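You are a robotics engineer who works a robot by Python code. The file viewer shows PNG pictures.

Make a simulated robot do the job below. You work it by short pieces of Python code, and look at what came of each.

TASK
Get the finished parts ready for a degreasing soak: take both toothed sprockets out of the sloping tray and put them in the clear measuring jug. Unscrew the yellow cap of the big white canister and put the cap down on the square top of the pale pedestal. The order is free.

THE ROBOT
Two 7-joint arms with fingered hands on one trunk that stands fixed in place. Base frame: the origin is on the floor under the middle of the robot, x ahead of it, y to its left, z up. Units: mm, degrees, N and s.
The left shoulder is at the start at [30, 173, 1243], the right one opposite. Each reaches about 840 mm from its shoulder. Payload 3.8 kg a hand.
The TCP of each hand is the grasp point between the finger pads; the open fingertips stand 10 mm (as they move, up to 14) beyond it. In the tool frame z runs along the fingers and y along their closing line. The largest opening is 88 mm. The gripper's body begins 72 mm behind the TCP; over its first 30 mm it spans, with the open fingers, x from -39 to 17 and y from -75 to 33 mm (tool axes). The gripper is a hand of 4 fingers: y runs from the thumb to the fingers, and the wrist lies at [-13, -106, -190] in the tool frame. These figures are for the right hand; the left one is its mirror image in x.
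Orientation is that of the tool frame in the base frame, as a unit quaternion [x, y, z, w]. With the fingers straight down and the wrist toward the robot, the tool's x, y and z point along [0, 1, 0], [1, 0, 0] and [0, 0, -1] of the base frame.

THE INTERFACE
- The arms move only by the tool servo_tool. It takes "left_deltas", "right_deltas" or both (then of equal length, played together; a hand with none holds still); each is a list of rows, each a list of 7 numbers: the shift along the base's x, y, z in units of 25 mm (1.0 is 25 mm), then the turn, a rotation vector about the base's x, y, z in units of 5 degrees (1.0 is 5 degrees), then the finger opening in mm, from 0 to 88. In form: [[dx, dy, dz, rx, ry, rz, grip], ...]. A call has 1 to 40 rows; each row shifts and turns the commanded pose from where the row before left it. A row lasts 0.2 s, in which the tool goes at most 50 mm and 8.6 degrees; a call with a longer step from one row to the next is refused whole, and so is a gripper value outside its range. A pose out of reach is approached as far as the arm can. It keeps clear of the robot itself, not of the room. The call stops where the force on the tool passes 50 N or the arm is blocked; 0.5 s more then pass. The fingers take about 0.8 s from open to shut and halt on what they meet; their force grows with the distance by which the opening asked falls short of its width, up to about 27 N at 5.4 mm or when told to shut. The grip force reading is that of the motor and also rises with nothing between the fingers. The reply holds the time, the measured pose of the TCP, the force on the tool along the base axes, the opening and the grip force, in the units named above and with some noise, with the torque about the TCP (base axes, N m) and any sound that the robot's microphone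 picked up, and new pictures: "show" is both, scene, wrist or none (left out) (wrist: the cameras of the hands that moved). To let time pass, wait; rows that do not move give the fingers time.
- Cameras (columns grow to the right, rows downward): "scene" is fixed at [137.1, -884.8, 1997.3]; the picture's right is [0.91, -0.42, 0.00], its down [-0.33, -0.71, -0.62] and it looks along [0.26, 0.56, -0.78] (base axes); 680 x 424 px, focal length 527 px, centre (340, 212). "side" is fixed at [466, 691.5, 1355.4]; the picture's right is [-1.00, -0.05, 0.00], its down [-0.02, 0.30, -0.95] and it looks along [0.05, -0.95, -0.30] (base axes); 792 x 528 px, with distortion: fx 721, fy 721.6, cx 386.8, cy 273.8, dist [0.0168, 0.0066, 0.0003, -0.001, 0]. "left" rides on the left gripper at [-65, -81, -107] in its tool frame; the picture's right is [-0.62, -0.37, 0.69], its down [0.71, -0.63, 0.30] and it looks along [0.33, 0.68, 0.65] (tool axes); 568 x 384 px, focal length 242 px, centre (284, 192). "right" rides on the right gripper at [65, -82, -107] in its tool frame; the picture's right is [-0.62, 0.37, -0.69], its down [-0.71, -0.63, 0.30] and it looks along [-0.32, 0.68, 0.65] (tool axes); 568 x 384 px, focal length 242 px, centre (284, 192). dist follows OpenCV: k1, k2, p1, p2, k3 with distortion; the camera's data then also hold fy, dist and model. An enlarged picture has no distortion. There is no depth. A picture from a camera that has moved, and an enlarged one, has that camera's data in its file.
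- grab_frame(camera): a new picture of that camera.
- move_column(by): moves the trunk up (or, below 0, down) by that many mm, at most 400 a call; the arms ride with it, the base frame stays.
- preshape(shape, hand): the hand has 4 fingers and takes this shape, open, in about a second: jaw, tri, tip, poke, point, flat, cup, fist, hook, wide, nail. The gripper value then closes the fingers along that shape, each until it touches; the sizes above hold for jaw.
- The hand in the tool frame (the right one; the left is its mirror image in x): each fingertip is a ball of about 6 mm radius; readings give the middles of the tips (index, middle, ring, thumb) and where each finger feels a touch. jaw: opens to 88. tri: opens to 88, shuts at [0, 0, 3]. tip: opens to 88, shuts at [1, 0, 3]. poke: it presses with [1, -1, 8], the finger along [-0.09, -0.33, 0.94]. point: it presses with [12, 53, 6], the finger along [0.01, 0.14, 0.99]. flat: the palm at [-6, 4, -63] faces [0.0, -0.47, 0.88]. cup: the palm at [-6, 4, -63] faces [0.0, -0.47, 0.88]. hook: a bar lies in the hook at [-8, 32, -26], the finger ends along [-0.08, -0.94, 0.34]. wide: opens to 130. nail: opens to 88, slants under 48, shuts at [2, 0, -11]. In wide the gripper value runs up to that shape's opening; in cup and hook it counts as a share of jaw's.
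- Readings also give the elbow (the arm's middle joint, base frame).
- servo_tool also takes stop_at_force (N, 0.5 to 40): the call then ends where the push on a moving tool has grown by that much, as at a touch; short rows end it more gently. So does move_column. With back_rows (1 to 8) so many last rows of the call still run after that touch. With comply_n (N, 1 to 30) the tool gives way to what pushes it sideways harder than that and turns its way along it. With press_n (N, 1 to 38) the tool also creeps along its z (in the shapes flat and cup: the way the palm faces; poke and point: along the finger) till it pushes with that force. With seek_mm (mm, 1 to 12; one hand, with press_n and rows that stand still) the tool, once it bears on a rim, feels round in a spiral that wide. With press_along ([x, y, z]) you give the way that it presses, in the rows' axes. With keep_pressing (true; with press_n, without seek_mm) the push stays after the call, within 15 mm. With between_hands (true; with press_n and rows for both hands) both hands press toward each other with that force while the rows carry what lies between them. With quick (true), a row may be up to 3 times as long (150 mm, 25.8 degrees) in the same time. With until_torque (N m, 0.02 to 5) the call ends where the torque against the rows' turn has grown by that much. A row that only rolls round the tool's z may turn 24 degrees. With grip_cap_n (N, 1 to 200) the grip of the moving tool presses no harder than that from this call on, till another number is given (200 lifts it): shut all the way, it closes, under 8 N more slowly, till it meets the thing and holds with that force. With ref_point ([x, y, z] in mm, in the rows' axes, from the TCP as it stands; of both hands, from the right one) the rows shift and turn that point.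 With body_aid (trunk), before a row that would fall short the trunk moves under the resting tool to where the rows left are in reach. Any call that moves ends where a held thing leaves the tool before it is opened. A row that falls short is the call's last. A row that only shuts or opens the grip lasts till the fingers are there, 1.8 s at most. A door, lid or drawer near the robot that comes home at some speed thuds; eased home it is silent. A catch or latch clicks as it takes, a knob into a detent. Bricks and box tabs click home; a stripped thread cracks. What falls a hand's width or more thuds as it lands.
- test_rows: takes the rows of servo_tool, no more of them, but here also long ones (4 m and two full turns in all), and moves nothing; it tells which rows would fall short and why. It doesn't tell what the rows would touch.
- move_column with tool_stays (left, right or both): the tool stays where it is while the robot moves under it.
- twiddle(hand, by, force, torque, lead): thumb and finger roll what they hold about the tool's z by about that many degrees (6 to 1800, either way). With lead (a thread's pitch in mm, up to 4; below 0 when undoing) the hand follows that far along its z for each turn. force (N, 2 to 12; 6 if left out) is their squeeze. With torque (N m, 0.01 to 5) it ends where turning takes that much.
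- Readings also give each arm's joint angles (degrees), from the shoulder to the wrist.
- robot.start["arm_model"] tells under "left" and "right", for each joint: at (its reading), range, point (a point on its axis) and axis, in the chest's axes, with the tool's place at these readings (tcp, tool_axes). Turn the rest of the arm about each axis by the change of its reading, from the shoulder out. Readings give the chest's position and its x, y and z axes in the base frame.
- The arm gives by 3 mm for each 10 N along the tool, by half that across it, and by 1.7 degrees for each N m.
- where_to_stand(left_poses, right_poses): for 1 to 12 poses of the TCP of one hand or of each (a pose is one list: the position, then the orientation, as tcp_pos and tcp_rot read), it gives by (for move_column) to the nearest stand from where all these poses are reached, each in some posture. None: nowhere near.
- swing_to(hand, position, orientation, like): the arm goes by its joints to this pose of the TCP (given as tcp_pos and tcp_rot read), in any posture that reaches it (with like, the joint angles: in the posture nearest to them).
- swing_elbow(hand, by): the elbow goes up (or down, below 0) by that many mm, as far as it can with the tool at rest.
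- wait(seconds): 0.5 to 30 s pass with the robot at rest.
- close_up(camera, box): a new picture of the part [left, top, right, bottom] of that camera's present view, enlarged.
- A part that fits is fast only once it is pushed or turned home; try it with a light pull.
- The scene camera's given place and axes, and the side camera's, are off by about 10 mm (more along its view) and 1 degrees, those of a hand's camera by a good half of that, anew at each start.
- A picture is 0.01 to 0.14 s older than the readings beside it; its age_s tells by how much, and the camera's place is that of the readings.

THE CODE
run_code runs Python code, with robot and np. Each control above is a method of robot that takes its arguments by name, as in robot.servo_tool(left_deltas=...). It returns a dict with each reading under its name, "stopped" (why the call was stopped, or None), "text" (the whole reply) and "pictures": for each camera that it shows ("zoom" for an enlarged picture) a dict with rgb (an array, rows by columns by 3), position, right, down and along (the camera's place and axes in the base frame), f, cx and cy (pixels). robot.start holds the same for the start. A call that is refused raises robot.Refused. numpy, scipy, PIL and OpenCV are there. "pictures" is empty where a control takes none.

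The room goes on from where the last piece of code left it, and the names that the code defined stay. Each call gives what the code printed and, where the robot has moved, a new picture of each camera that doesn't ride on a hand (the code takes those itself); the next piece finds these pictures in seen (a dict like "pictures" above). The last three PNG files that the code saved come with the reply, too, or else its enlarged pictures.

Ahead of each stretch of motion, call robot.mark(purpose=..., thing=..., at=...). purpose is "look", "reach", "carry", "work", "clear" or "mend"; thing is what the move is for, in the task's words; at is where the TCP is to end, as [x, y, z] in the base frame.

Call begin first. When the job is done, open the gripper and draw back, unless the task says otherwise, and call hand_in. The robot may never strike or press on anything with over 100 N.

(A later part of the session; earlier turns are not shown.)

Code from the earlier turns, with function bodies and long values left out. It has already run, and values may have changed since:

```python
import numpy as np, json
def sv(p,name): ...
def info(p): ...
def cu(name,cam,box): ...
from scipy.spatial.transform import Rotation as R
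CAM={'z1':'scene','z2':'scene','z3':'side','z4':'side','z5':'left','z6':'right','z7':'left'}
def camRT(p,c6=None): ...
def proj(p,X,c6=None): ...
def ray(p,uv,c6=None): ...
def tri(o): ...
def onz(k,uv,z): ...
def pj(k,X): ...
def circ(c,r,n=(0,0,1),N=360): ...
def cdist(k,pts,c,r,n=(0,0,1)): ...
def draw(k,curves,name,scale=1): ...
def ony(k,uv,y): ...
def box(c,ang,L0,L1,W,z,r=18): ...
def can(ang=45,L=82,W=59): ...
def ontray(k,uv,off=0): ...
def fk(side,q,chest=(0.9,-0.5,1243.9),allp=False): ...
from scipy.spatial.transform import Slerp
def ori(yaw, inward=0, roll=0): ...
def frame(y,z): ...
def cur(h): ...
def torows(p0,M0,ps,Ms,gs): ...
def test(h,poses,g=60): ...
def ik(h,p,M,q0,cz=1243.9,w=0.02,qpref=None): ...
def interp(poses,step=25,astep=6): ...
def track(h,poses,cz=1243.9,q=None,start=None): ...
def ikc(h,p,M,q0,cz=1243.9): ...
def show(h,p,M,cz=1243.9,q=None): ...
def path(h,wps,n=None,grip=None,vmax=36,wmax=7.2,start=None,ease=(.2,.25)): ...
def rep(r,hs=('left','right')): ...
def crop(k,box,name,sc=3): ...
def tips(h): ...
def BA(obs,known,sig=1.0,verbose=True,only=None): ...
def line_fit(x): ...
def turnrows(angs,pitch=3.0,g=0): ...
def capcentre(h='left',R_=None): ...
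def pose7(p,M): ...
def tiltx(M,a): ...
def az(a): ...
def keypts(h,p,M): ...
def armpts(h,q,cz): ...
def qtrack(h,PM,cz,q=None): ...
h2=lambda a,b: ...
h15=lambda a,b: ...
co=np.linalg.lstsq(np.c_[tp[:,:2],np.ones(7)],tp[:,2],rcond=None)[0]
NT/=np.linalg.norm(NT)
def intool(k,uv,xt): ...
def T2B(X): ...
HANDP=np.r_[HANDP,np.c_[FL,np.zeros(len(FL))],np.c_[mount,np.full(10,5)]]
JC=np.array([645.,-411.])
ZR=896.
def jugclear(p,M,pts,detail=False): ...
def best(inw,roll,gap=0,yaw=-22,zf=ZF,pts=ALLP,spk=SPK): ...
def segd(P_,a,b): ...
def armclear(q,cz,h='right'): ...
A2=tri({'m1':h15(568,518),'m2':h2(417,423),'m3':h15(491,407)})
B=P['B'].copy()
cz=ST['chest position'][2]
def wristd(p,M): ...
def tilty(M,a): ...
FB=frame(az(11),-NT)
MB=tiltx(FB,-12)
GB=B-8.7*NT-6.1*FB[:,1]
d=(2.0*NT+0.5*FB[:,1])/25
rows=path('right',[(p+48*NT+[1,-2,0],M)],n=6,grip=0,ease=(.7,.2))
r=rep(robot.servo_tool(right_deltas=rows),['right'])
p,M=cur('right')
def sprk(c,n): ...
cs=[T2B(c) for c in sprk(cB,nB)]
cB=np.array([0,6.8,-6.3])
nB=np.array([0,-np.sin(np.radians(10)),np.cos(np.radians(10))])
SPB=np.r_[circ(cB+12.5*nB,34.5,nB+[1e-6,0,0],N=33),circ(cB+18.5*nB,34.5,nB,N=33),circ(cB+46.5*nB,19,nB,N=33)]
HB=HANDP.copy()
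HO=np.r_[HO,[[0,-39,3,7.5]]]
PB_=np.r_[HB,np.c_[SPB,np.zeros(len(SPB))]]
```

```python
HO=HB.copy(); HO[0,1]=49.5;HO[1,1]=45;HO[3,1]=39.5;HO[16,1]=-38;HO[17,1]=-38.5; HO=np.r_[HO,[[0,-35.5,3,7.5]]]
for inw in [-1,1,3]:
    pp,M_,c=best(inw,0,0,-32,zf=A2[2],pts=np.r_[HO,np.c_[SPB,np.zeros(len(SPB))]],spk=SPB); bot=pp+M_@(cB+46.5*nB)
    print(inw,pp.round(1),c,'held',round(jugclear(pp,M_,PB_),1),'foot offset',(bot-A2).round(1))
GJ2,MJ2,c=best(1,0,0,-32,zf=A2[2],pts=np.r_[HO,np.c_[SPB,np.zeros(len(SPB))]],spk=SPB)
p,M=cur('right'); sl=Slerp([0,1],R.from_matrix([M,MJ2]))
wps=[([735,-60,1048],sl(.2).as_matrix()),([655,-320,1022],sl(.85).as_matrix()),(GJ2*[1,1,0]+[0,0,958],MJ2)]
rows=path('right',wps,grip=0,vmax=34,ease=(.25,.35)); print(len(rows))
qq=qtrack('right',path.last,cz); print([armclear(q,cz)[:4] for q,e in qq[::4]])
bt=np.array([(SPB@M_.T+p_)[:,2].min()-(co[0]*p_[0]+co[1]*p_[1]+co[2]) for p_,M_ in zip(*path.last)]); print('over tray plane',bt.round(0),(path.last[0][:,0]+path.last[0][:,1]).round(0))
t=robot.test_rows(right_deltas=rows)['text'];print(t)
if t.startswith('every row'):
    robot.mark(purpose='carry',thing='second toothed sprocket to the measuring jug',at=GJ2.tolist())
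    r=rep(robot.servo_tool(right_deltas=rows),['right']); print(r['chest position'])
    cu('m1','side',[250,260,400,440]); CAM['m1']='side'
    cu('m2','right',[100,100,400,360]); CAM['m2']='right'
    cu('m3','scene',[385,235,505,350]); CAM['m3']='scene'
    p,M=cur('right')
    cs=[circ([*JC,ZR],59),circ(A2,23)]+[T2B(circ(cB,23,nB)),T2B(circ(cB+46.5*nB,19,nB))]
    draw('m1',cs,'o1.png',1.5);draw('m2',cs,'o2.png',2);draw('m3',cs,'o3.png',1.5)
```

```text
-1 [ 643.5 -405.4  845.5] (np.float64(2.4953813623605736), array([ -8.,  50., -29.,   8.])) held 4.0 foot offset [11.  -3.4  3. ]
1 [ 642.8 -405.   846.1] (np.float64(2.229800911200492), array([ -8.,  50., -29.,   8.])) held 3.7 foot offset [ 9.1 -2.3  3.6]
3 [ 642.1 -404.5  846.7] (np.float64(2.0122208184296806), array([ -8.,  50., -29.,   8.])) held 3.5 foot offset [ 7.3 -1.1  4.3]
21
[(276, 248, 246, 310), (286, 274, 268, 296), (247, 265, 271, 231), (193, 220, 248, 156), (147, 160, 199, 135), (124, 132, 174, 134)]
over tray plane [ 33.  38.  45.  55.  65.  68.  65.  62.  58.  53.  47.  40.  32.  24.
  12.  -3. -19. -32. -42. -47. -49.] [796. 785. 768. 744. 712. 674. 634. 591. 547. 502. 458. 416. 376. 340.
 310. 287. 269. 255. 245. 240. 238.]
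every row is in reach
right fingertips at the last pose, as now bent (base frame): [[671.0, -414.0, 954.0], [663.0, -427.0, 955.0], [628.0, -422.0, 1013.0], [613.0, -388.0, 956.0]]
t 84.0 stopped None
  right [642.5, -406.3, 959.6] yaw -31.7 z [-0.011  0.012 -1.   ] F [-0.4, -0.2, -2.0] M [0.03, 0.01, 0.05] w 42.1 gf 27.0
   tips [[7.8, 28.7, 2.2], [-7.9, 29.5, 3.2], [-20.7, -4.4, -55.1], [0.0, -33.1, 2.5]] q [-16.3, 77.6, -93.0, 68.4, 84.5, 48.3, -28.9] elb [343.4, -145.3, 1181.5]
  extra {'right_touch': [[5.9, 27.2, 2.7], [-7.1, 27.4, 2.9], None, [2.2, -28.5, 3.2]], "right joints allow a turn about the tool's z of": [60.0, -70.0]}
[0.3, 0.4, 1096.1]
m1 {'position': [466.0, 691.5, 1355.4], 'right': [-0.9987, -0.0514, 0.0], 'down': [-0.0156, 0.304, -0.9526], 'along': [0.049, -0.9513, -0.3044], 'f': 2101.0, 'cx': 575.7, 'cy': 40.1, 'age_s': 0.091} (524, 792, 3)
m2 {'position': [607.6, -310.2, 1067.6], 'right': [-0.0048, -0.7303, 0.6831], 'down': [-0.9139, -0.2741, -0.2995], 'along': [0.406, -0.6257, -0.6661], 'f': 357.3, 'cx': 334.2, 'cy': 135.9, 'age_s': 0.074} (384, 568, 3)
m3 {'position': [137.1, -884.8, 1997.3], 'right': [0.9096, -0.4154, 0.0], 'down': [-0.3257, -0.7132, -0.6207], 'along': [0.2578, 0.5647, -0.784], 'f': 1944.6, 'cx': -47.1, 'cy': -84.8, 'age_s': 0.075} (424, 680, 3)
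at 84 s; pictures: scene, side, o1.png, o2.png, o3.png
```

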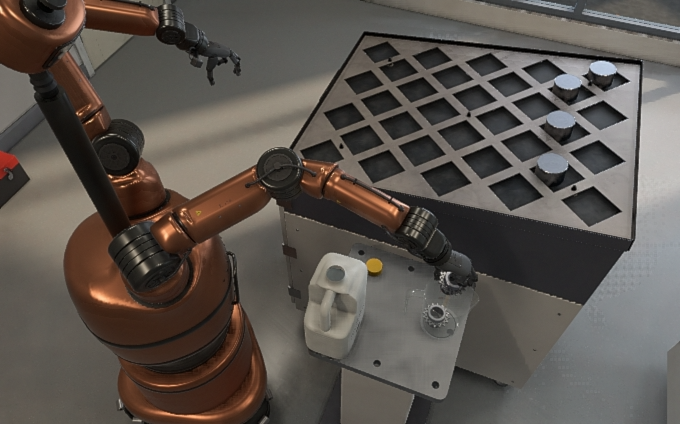

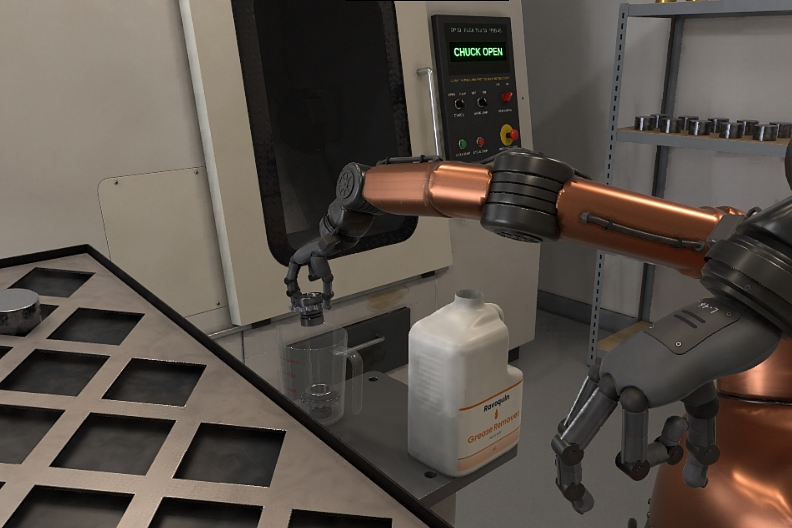

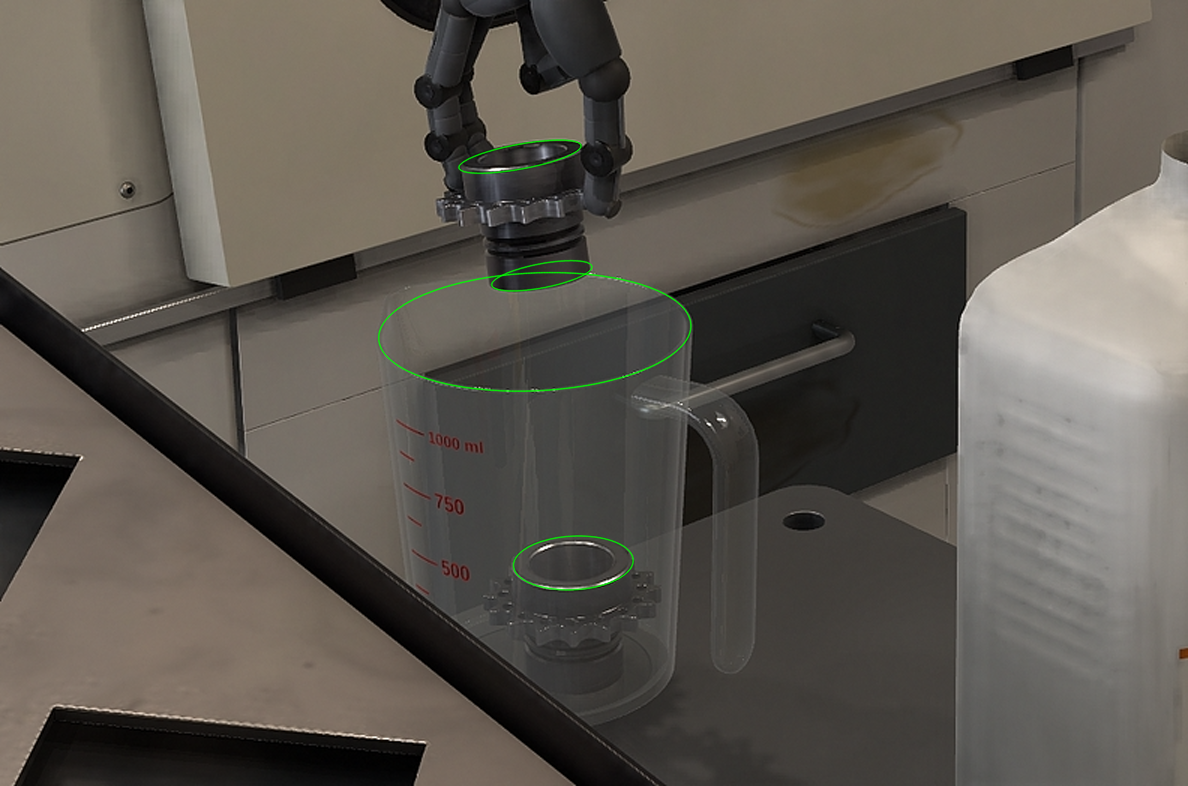

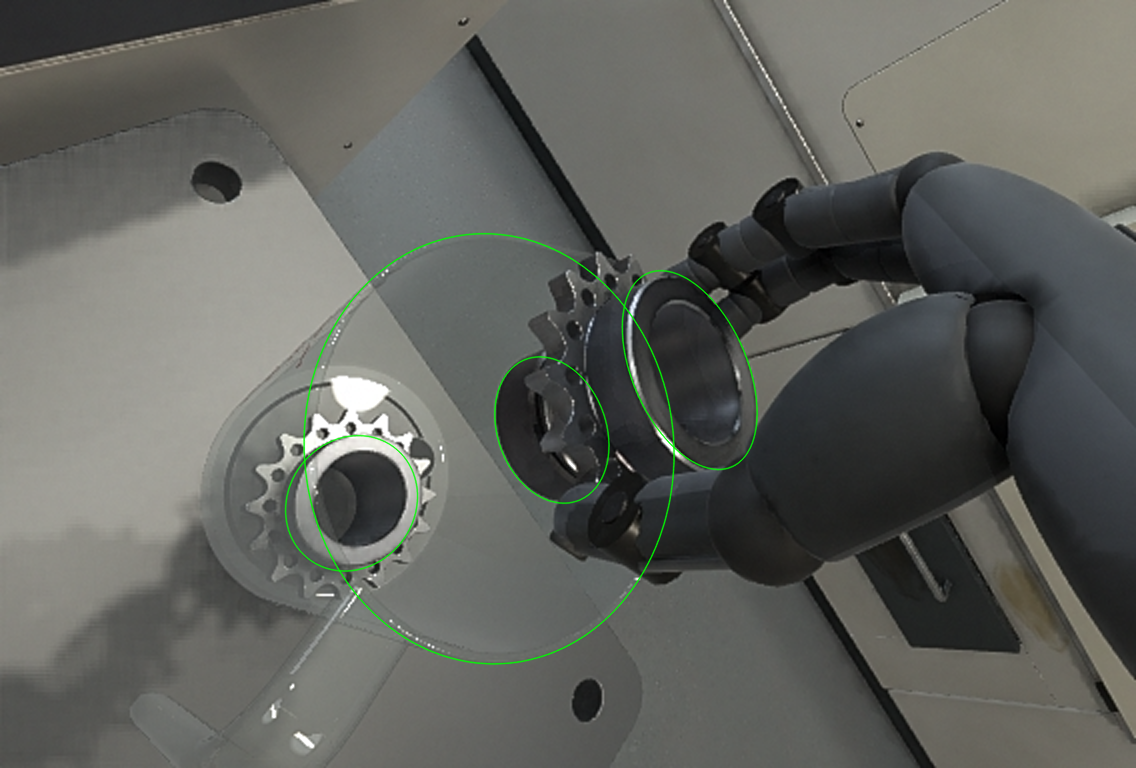

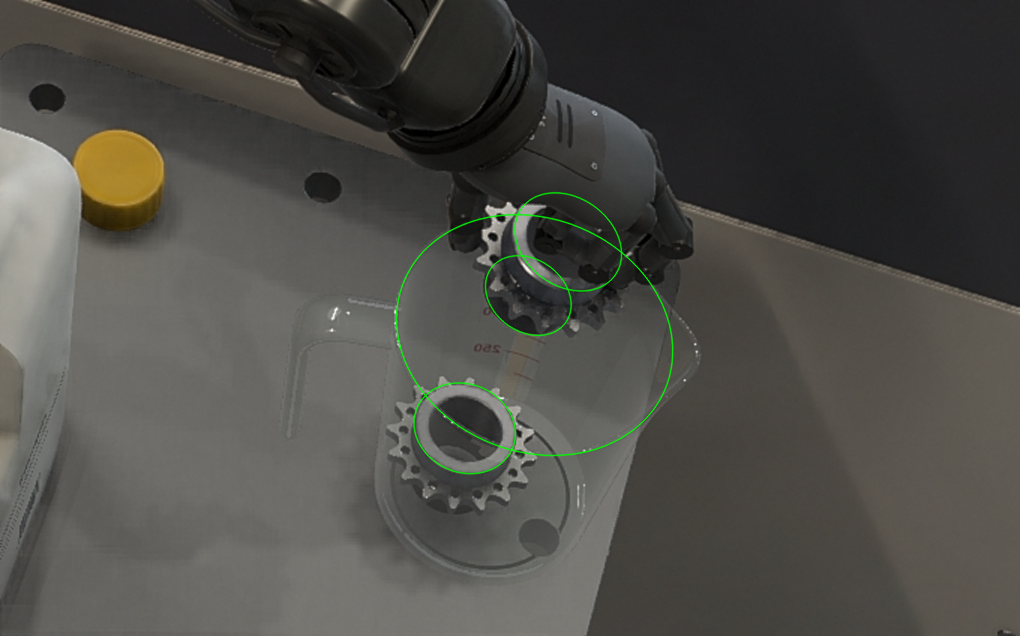

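```python
T2=np.array([641.4,-404.5,0])
rows=path('right',[(T2+[0,0,866],MJ2)],n=9,grip=0,ease=(.3,.4))
r=rep(robot.servo_tool(right_deltas=rows),['right'])
if not r['stopped'] and np.linalg.norm(np.array(r['right_ft_force'])-[0,0,-2.6])<2.2:
    p,M=cur('right'); e=np.clip((T2-p)[:2]*.5,-1.5,1.5)
    rows=[[e[0]/50,e[1]/50,-5/25,0,0,0,0]]*2+[[0,0,-d/25,0,0,0,0] for d in [4,3,2,2,2,2,2]]
    r=rep(robot.servo_tool(right_deltas=rows,stop_at_force=2),['right'])
cu('m1','side',[260,290,390,440]); CAM['m1']='side'
cu('m2','right',[100,100,400,360]); CAM['m2']='right'
cu('m3','scene',[385,245,495,350]); CAM['m3']='scene'
p,M=cur('right'); print('foot offset',(p+M@(cB+46.5*nB)-A2).round(1))
cs=[circ([*JC,ZR],59)]
draw('m1',cs,'o1.png',1.5);draw('m2',cs,'o2.png',2);draw('m3',cs,'o3.png',1.5)
```

```text
t 86.5 stopped None
  right [642.1, -403.8, 866.0] yaw -32.1 z [-0.019  0.017 -1.   ] F [0.3, 0.8, -2.1] M [0.01, 0.0, -0.02] w 42.1 gf 27.6
   tips [[7.8, 28.7, 2.2], [-7.9, 29.5, 3.2], [-20.7, -4.4, -55.1], [-0.1, -32.1, 3.7]] q [-12.7, 84.4, -86.2, 68.6, 91.4, 40.2, -33.0] elb [351.2, -147.5, 1138.7]
  extra {'right_touch': [[6.3, 26.8, 3.7], [-7.1, 26.2, 2.1], None, [-0.2, -28.8, 2.9]], "right joints allow a turn about the tool's z of": [60.0, -70.0]}
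t 88.6 stopped stopped in row 8 (right hand): the force on the tool changed by as much as was asked; the commanded pose now lies on the row's line, as far along as the tool got
  right [640.3, -404.6, 846.5] yaw -32.1 z [-0.016  0.016 -1.   ] F [0.0, -0.6, -1.2] M [-0.03, -0.03, 0.02] w 42.1 gf 27.0
   tips [[7.8, 28.7, 2.2], [-7.9, 29.5, 3.2], [-20.7, -4.4, -55.1], [-0.1, -32.1, 3.7]] q [-11.7, 86.4, -85.9, 68.2, 94.1, 39.2, -34.2] elb [353.0, -153.0, 1127.4]
  extra {'right_touch': [[6.3, 26.9, 2.8], [-7.2, 27.8, 4.2], None, [-0.5, -29.2, 3.1]], "right joints allow a turn about the tool's z of": [60.0, -70.0], 'stopped in row 8 (right hand)': "the force on the tool changed by as much as was asked; the commanded pose now lies on the row's line, as far along as the tool got"}
m1 {'position': [466.0, 691.5, 1355.4], 'right': [-0.9987, -0.0514, 0.0], 'down': [-0.0156, 0.304, -0.9526], 'along': [0.049, -0.9513, -0.3044], 'f': 2521.3, 'cx': 611.6, 'cy': -56.5, 'age_s': 0.075} (524, 792, 3)
m2 {'position': [607.5, -307.9, 953.8], 'right': [-0.0079, -0.7325, 0.6807], 'down': [-0.9179, -0.2648, -0.2957], 'along': [0.3969, -0.6271, -0.6702], 'f': 357.3, 'cx': 334.2, 'cy': 135.9, 'age_s': 0.091} (384, 568, 3)
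m3 {'position': [137.1, -884.8, 1997.3], 'right': [0.9096, -0.4154, 0.0], 'down': [-0.3257, -0.7132, -0.6207], 'along': [0.2578, 0.5647, -0.784], 'f': 2129.8, 'cx': -63.8, 'cy': -133.3, 'age_s': 0.092} (424, 680, 3)
foot offset [ 6.6 -1.6  4. ]
at 89 s; pictures: scene, side, o1.png, o2.png, o3.png
```

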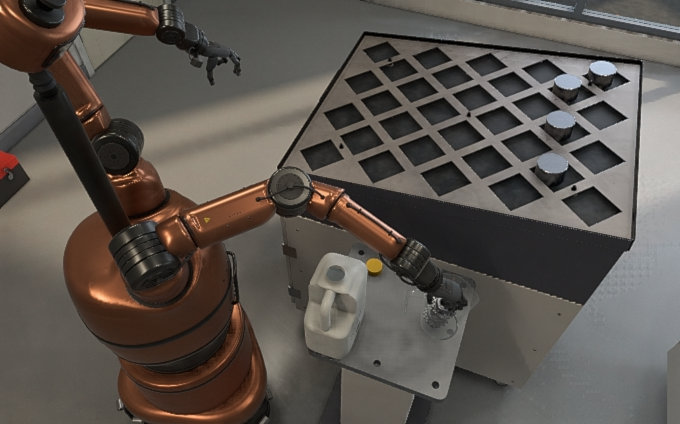

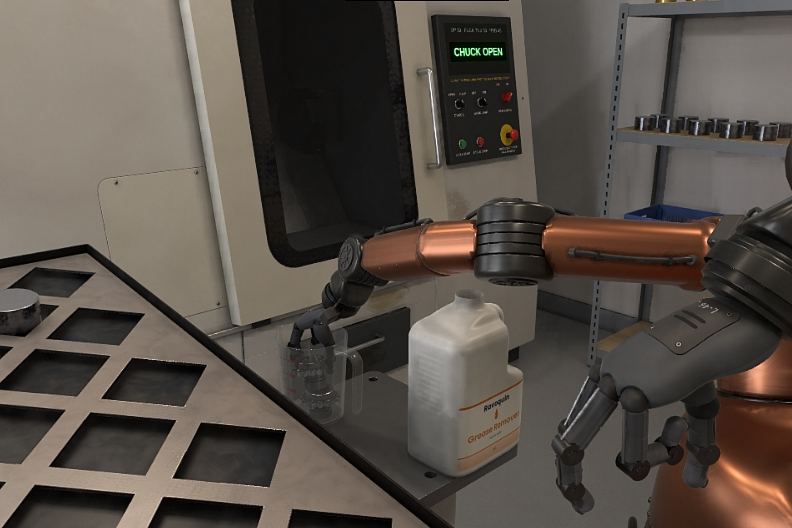

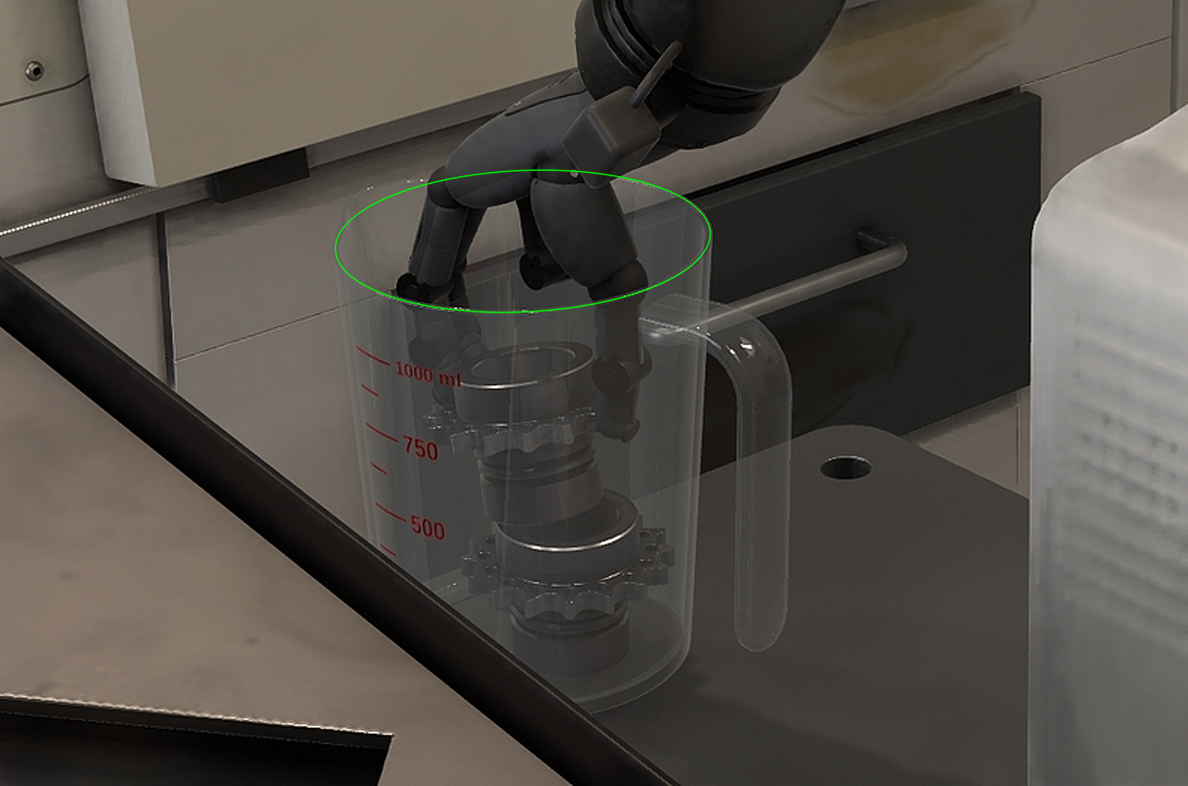

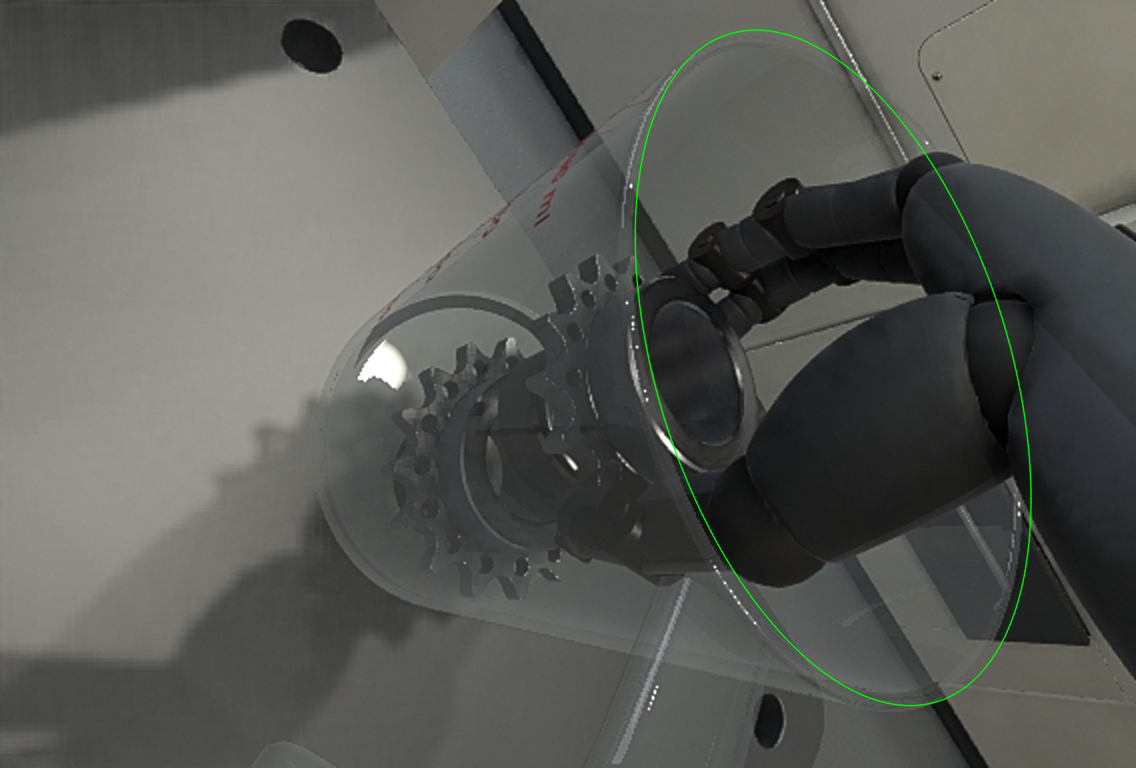

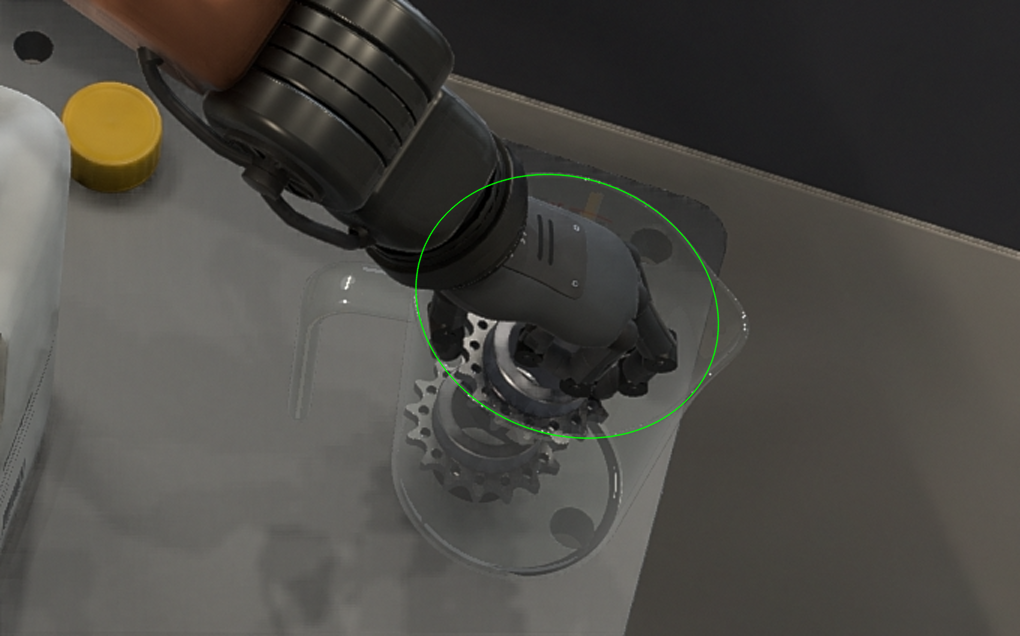

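```python
END=np.array([585,-385,1075.])
robot.mark(purpose='clear',thing='second toothed sprocket in the measuring jug',at=END.tolist())
r=rep(robot.servo_tool(right_deltas=[[0]*6+[59]]),['right']); print(r['text'][-250:])
cu('m1','side',[260,290,390,440]); CAM['m1']='side'
cu('m2','right',[100,100,400,360]); CAM['m2']='right'
draw('m1',cs,'o1.png',1.5);draw('m2',cs,'o2.png',2)
```

```text
t 89.7 stopped None
  right [639.7, -404.4, 846.4] yaw -32.1 z [-0.019  0.017 -1.   ] F [0.6, -0.2, -0.1] M [0.0, 0.05, 0.0] w 62.7 gf 0.1
   tips [[6.7, 36.0, 3.2], [-6.8, 37.3, 2.6], [-20.8, -5.6, -47.0], [-0.7, -38.4, 3.2]] q [-11.6, 86.4, -86.0, 68.1, 94.0, 39.4, -34.0] elb [353.0, -153.0, 1127.4]
  extra {'left_mean force': [-0.15, 0.12, 0.12], 'right_mean force': [0.54, -0.42, -0.15], 'right_touch': [None, None, None, [1.5, -48.4, -15.3]], "right joints allow a turn about the tool's z of": [60.0, -70.0]}
bow: [353.0, -153.0, 1127.4]
right joints allow a turn about the tool's z of: [60.0, -70.0]
trunk travel left (down, up): [-106.0, 484.0]
chest position: [0.2, 0.7, 1098.0]
chest axes: [[1.0, 0.0, -0.0002], [0.0, 1.0, -0.0001], [0.0002, 0.0001, 1.0]]
m1 {'position': [466.0, 691.5, 1355.4], 'right': [-0.9987, -0.0514, 0.0], 'down': [-0.0156, 0.304, -0.9526], 'along': [0.049, -0.9513, -0.3044], 'f': 2521.3, 'cx': 611.6, 'cy': -56.5, 'age_s': 0.079} (524, 792, 3)
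m2 {'position': [607.5, -308.3, 955.9], 'right': [-0.004, -0.7325, 0.6808], 'down': [-0.9184, -0.2666, -0.2922], 'along': [0.3955, -0.6265, -0.6717], 'f': 357.3, 'cx': 334.2, 'cy': 135.9, 'age_s': 0.062} (384, 568, 3)
at 90 s; pictures: scene, side, m2.png, o1.png, o2.png
```

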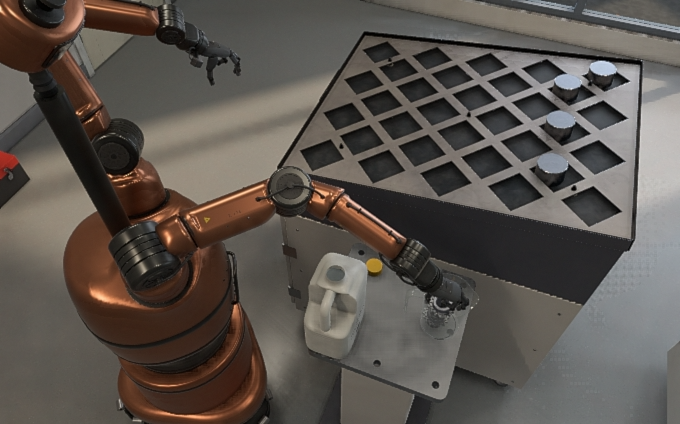

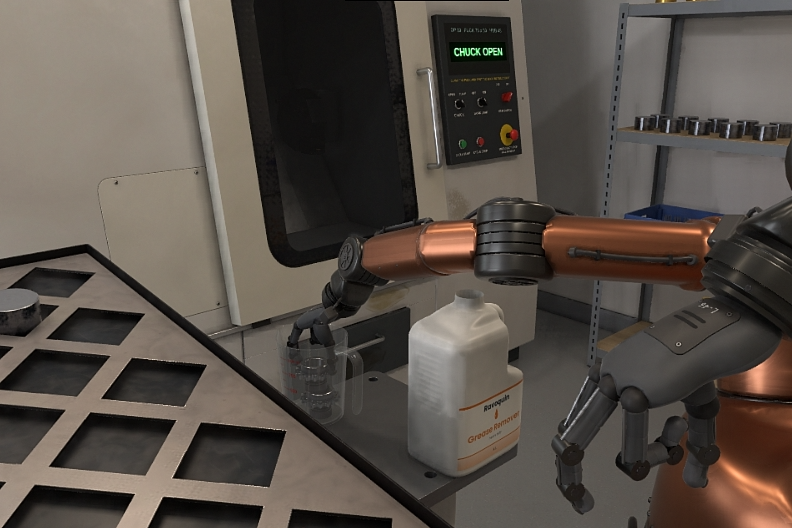

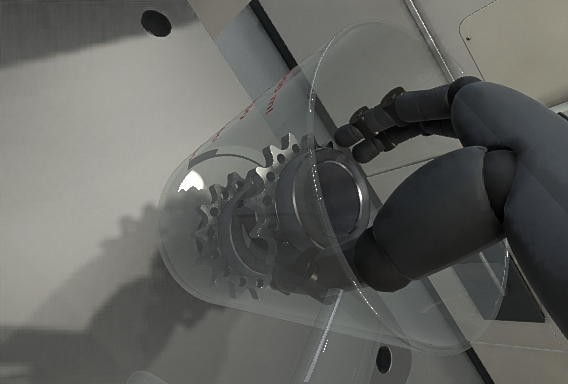

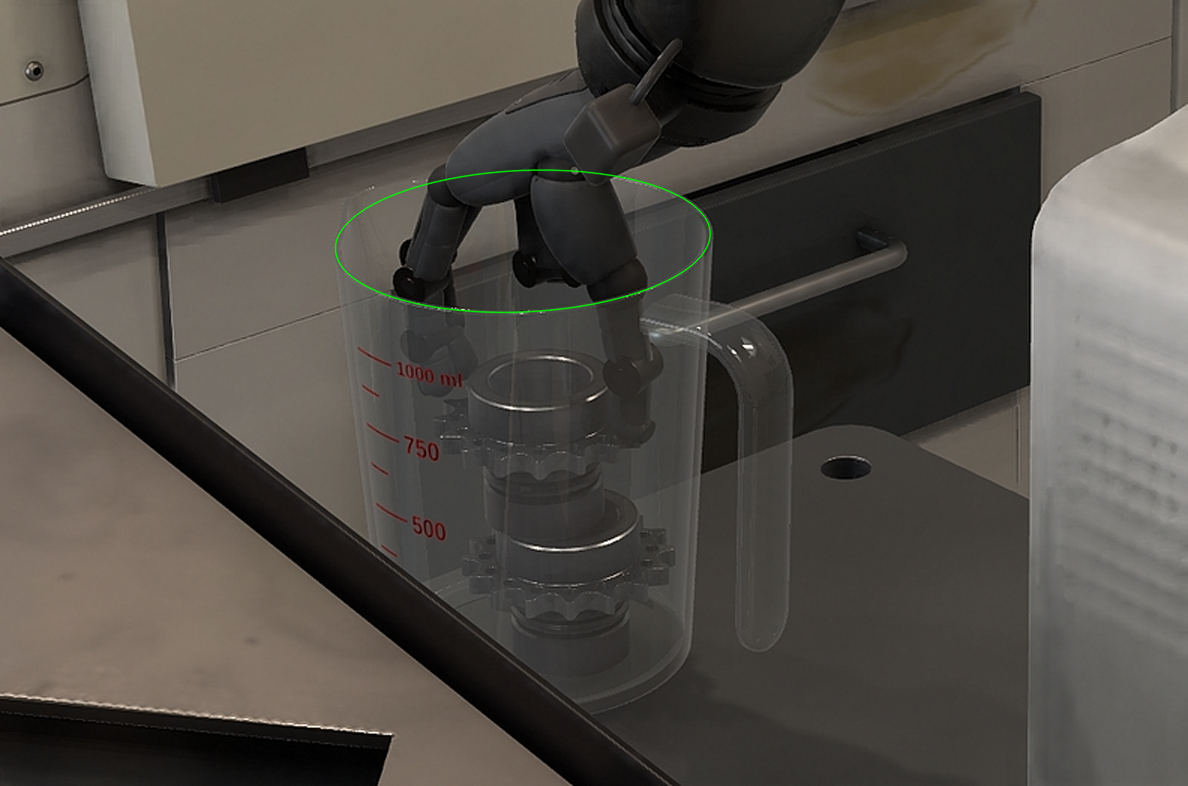

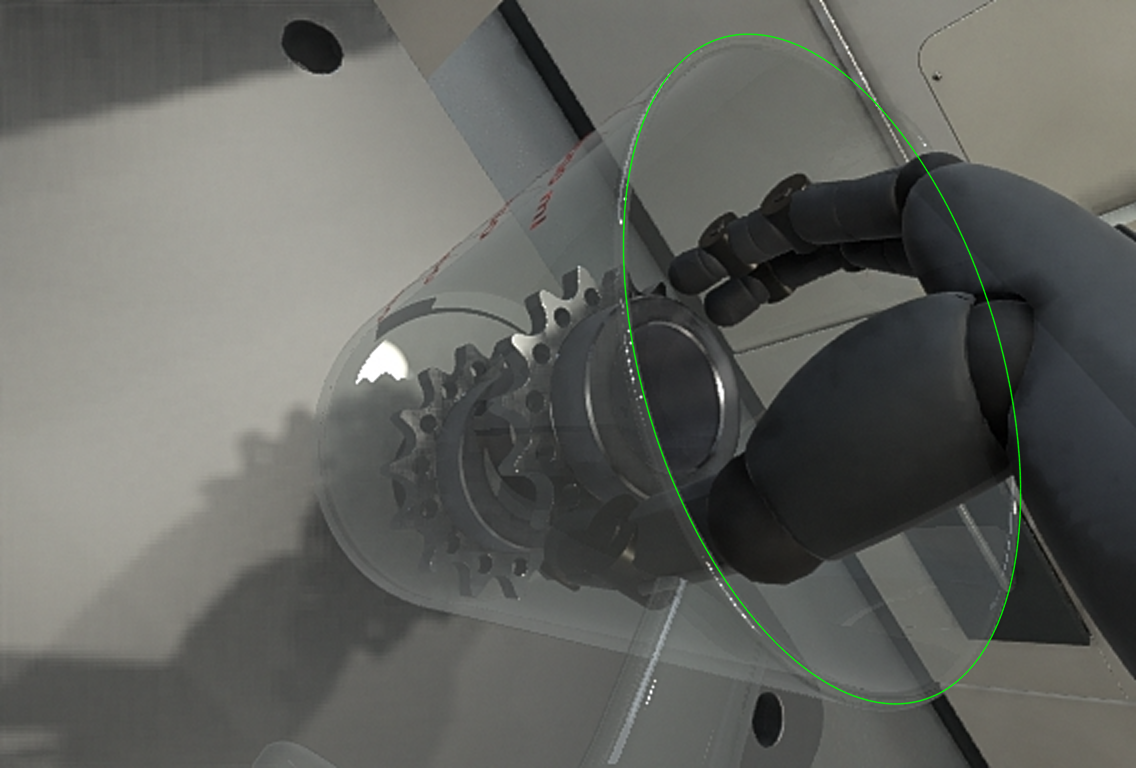

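```python
p,M=cur('right'); fw=M[:,1]*[1,1,0]
up=[(p+1.0*fw+[0,0,14],M),(p+1.0*fw+[0,0,100],M),(END,ori(-25))]
rows=path('right',up,grip=[(0,59),(.5,59),(1,80)],vmax=26,ease=(.45,.25)); print(len(rows),np.round(path.last[0][:12],0).tolist())
t=robot.test_rows(right_deltas=rows)['text'];print(t)
if t.startswith('every row'):
    r=rep(robot.servo_tool(right_deltas=rows)); print(r['text'][-200:])
    cu('q1','side',[260,270,550,490]); CAM['q1']='side'
    cu('q2','scene',[290,230,490,410]); CAM['q2']='scene'
    cu('q3','right',[100,100,400,360]); CAM['q3']='right'
```

```text
15 [[640.0, -404.0, 848.0], [640.0, -405.0, 854.0], [641.0, -405.0, 863.0], [641.0, -405.0, 876.0], [641.0, -405.0, 892.0], [641.0, -405.0, 913.0], [641.0, -405.0, 937.0], [640.0, -405.0, 960.0], [635.0, -403.0, 983.0], [627.0, -400.0, 1006.0], [616.0, -396.0, 1029.0], [603.0, -391.0, 1049.0]]
every row is in reach
right fingertips at the last pose, as now bent (base frame): [[621.0, -393.0, 1071.0], [616.0, -407.0, 1071.0], [570.0, -401.0, 1121.0], [551.0, -368.0, 1070.0]]
t 93.2 stopped None
  left [338.8, 321.3, 1110.6] yaw 14.8 z [ 0.    -0.003 -1.   ] F [-0.8, 0.1, -0.4] M [-0.02, 0.01, 0.03] w 62.1 gf 0.0
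   tips [[-7.0, 37.1, 4.1], [7.8, 37.5, 2.7], [21.1, -5.7, -46.4], [-0.2, -38.6, 1.4]] q [-11.7, -21.9, -20.2, 132.7, -49.3, 34.1, 31.5] elb [-54.3, 309.4, 1383.7]
  right [583.6, -384.1, 1074.5] yaw -24.9 z [ 0.003 -0.001 -1.   ] F [0.3, -0.2, 0.3] M [0.04, 0.03, -0.02] w 78.8 gf 0.0
   tips [[6.5, 45.9, 3.6], [-6.7, 45.8, 3.9], [-21.8, -5.8, -47.3], [-0.1, -47.1, 1.8]] q [-29.9, 66.0, -100.3, 82.8, 80.1, 55.4, -41.9] elb [299.4, -111.0, 1268.1]
  extra {"right joints allow a turn about the tool's z of": [90.0, -80.0]}
ow a turn about the tool's z of: [90.0, -80.0]
trunk travel left (down, up): [-106.0, 484.0]
chest position: [-0.0, -0.2, 1099.6]
chest axes: [[1.0, 0.0, -0.0003], [0.0, 1.0, 0.0], [0.0003, 0.0, 1.0]]
q1 {'position': [466.0, 691.5, 1355.4], 'right': [-0.9987, -0.0514, 0.0], 'down': [-0.0156, 0.304, -0.9526], 'along': [0.049, -0.9513, -0.3044], 'f': 1720.4, 'cx': 352.3, 'cy': 9.0, 'age_s': 0.092} (524, 792, 3)
q2 {'position': [137.1, -884.8, 1997.3], 'right': [0.9096, -0.4154, 0.0], 'down': [-0.3257, -0.7132, -0.6207], 'along': [0.2578, 0.5647, -0.784], 'f': 1242.4, 'cx': 222.2, 'cy': -42.4, 'age_s': 0.076} (424, 680, 3)
q3 {'position': [536.9, -291.5, 1179.0], 'right': [0.0726, -0.717, 0.6933], 'down': [-0.8719, -0.3832, -0.305], 'along': [0.4843, -0.5824, -0.653], 'f': 357.3, 'cx': 334.2, 'cy': 135.9, 'age_s': 0.075} (384, 568, 3)
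at 93 s; pictures: scene, side, q1.png, q2.png, q3.png
```

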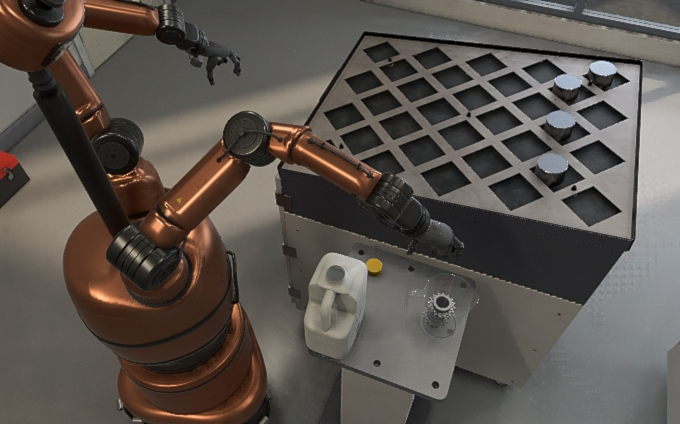

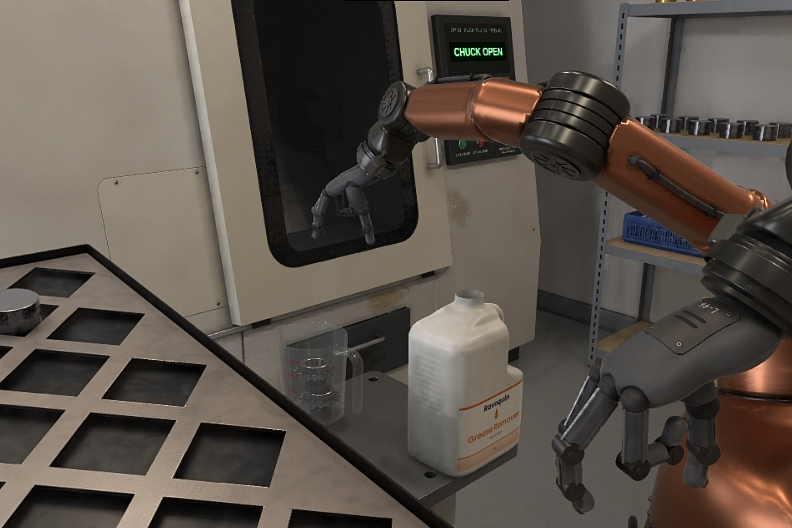

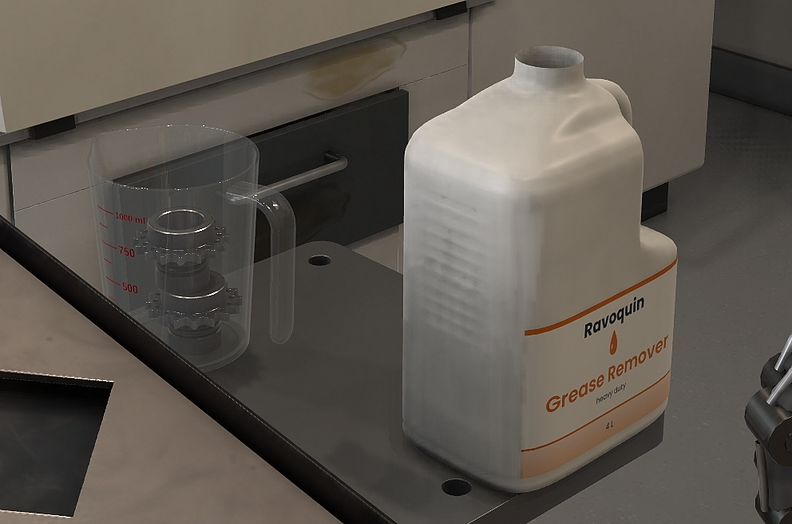

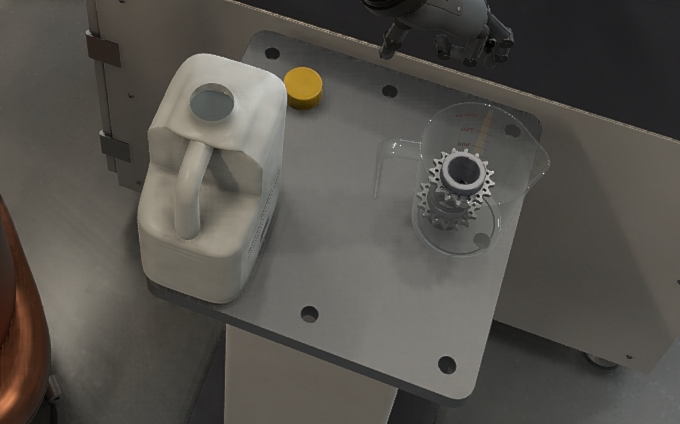

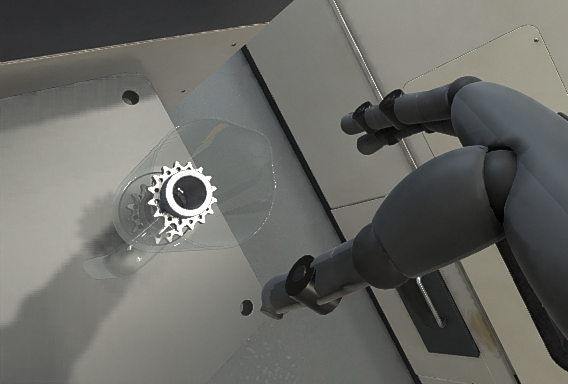

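Request:
hand_in()

```text
Handed in.
```

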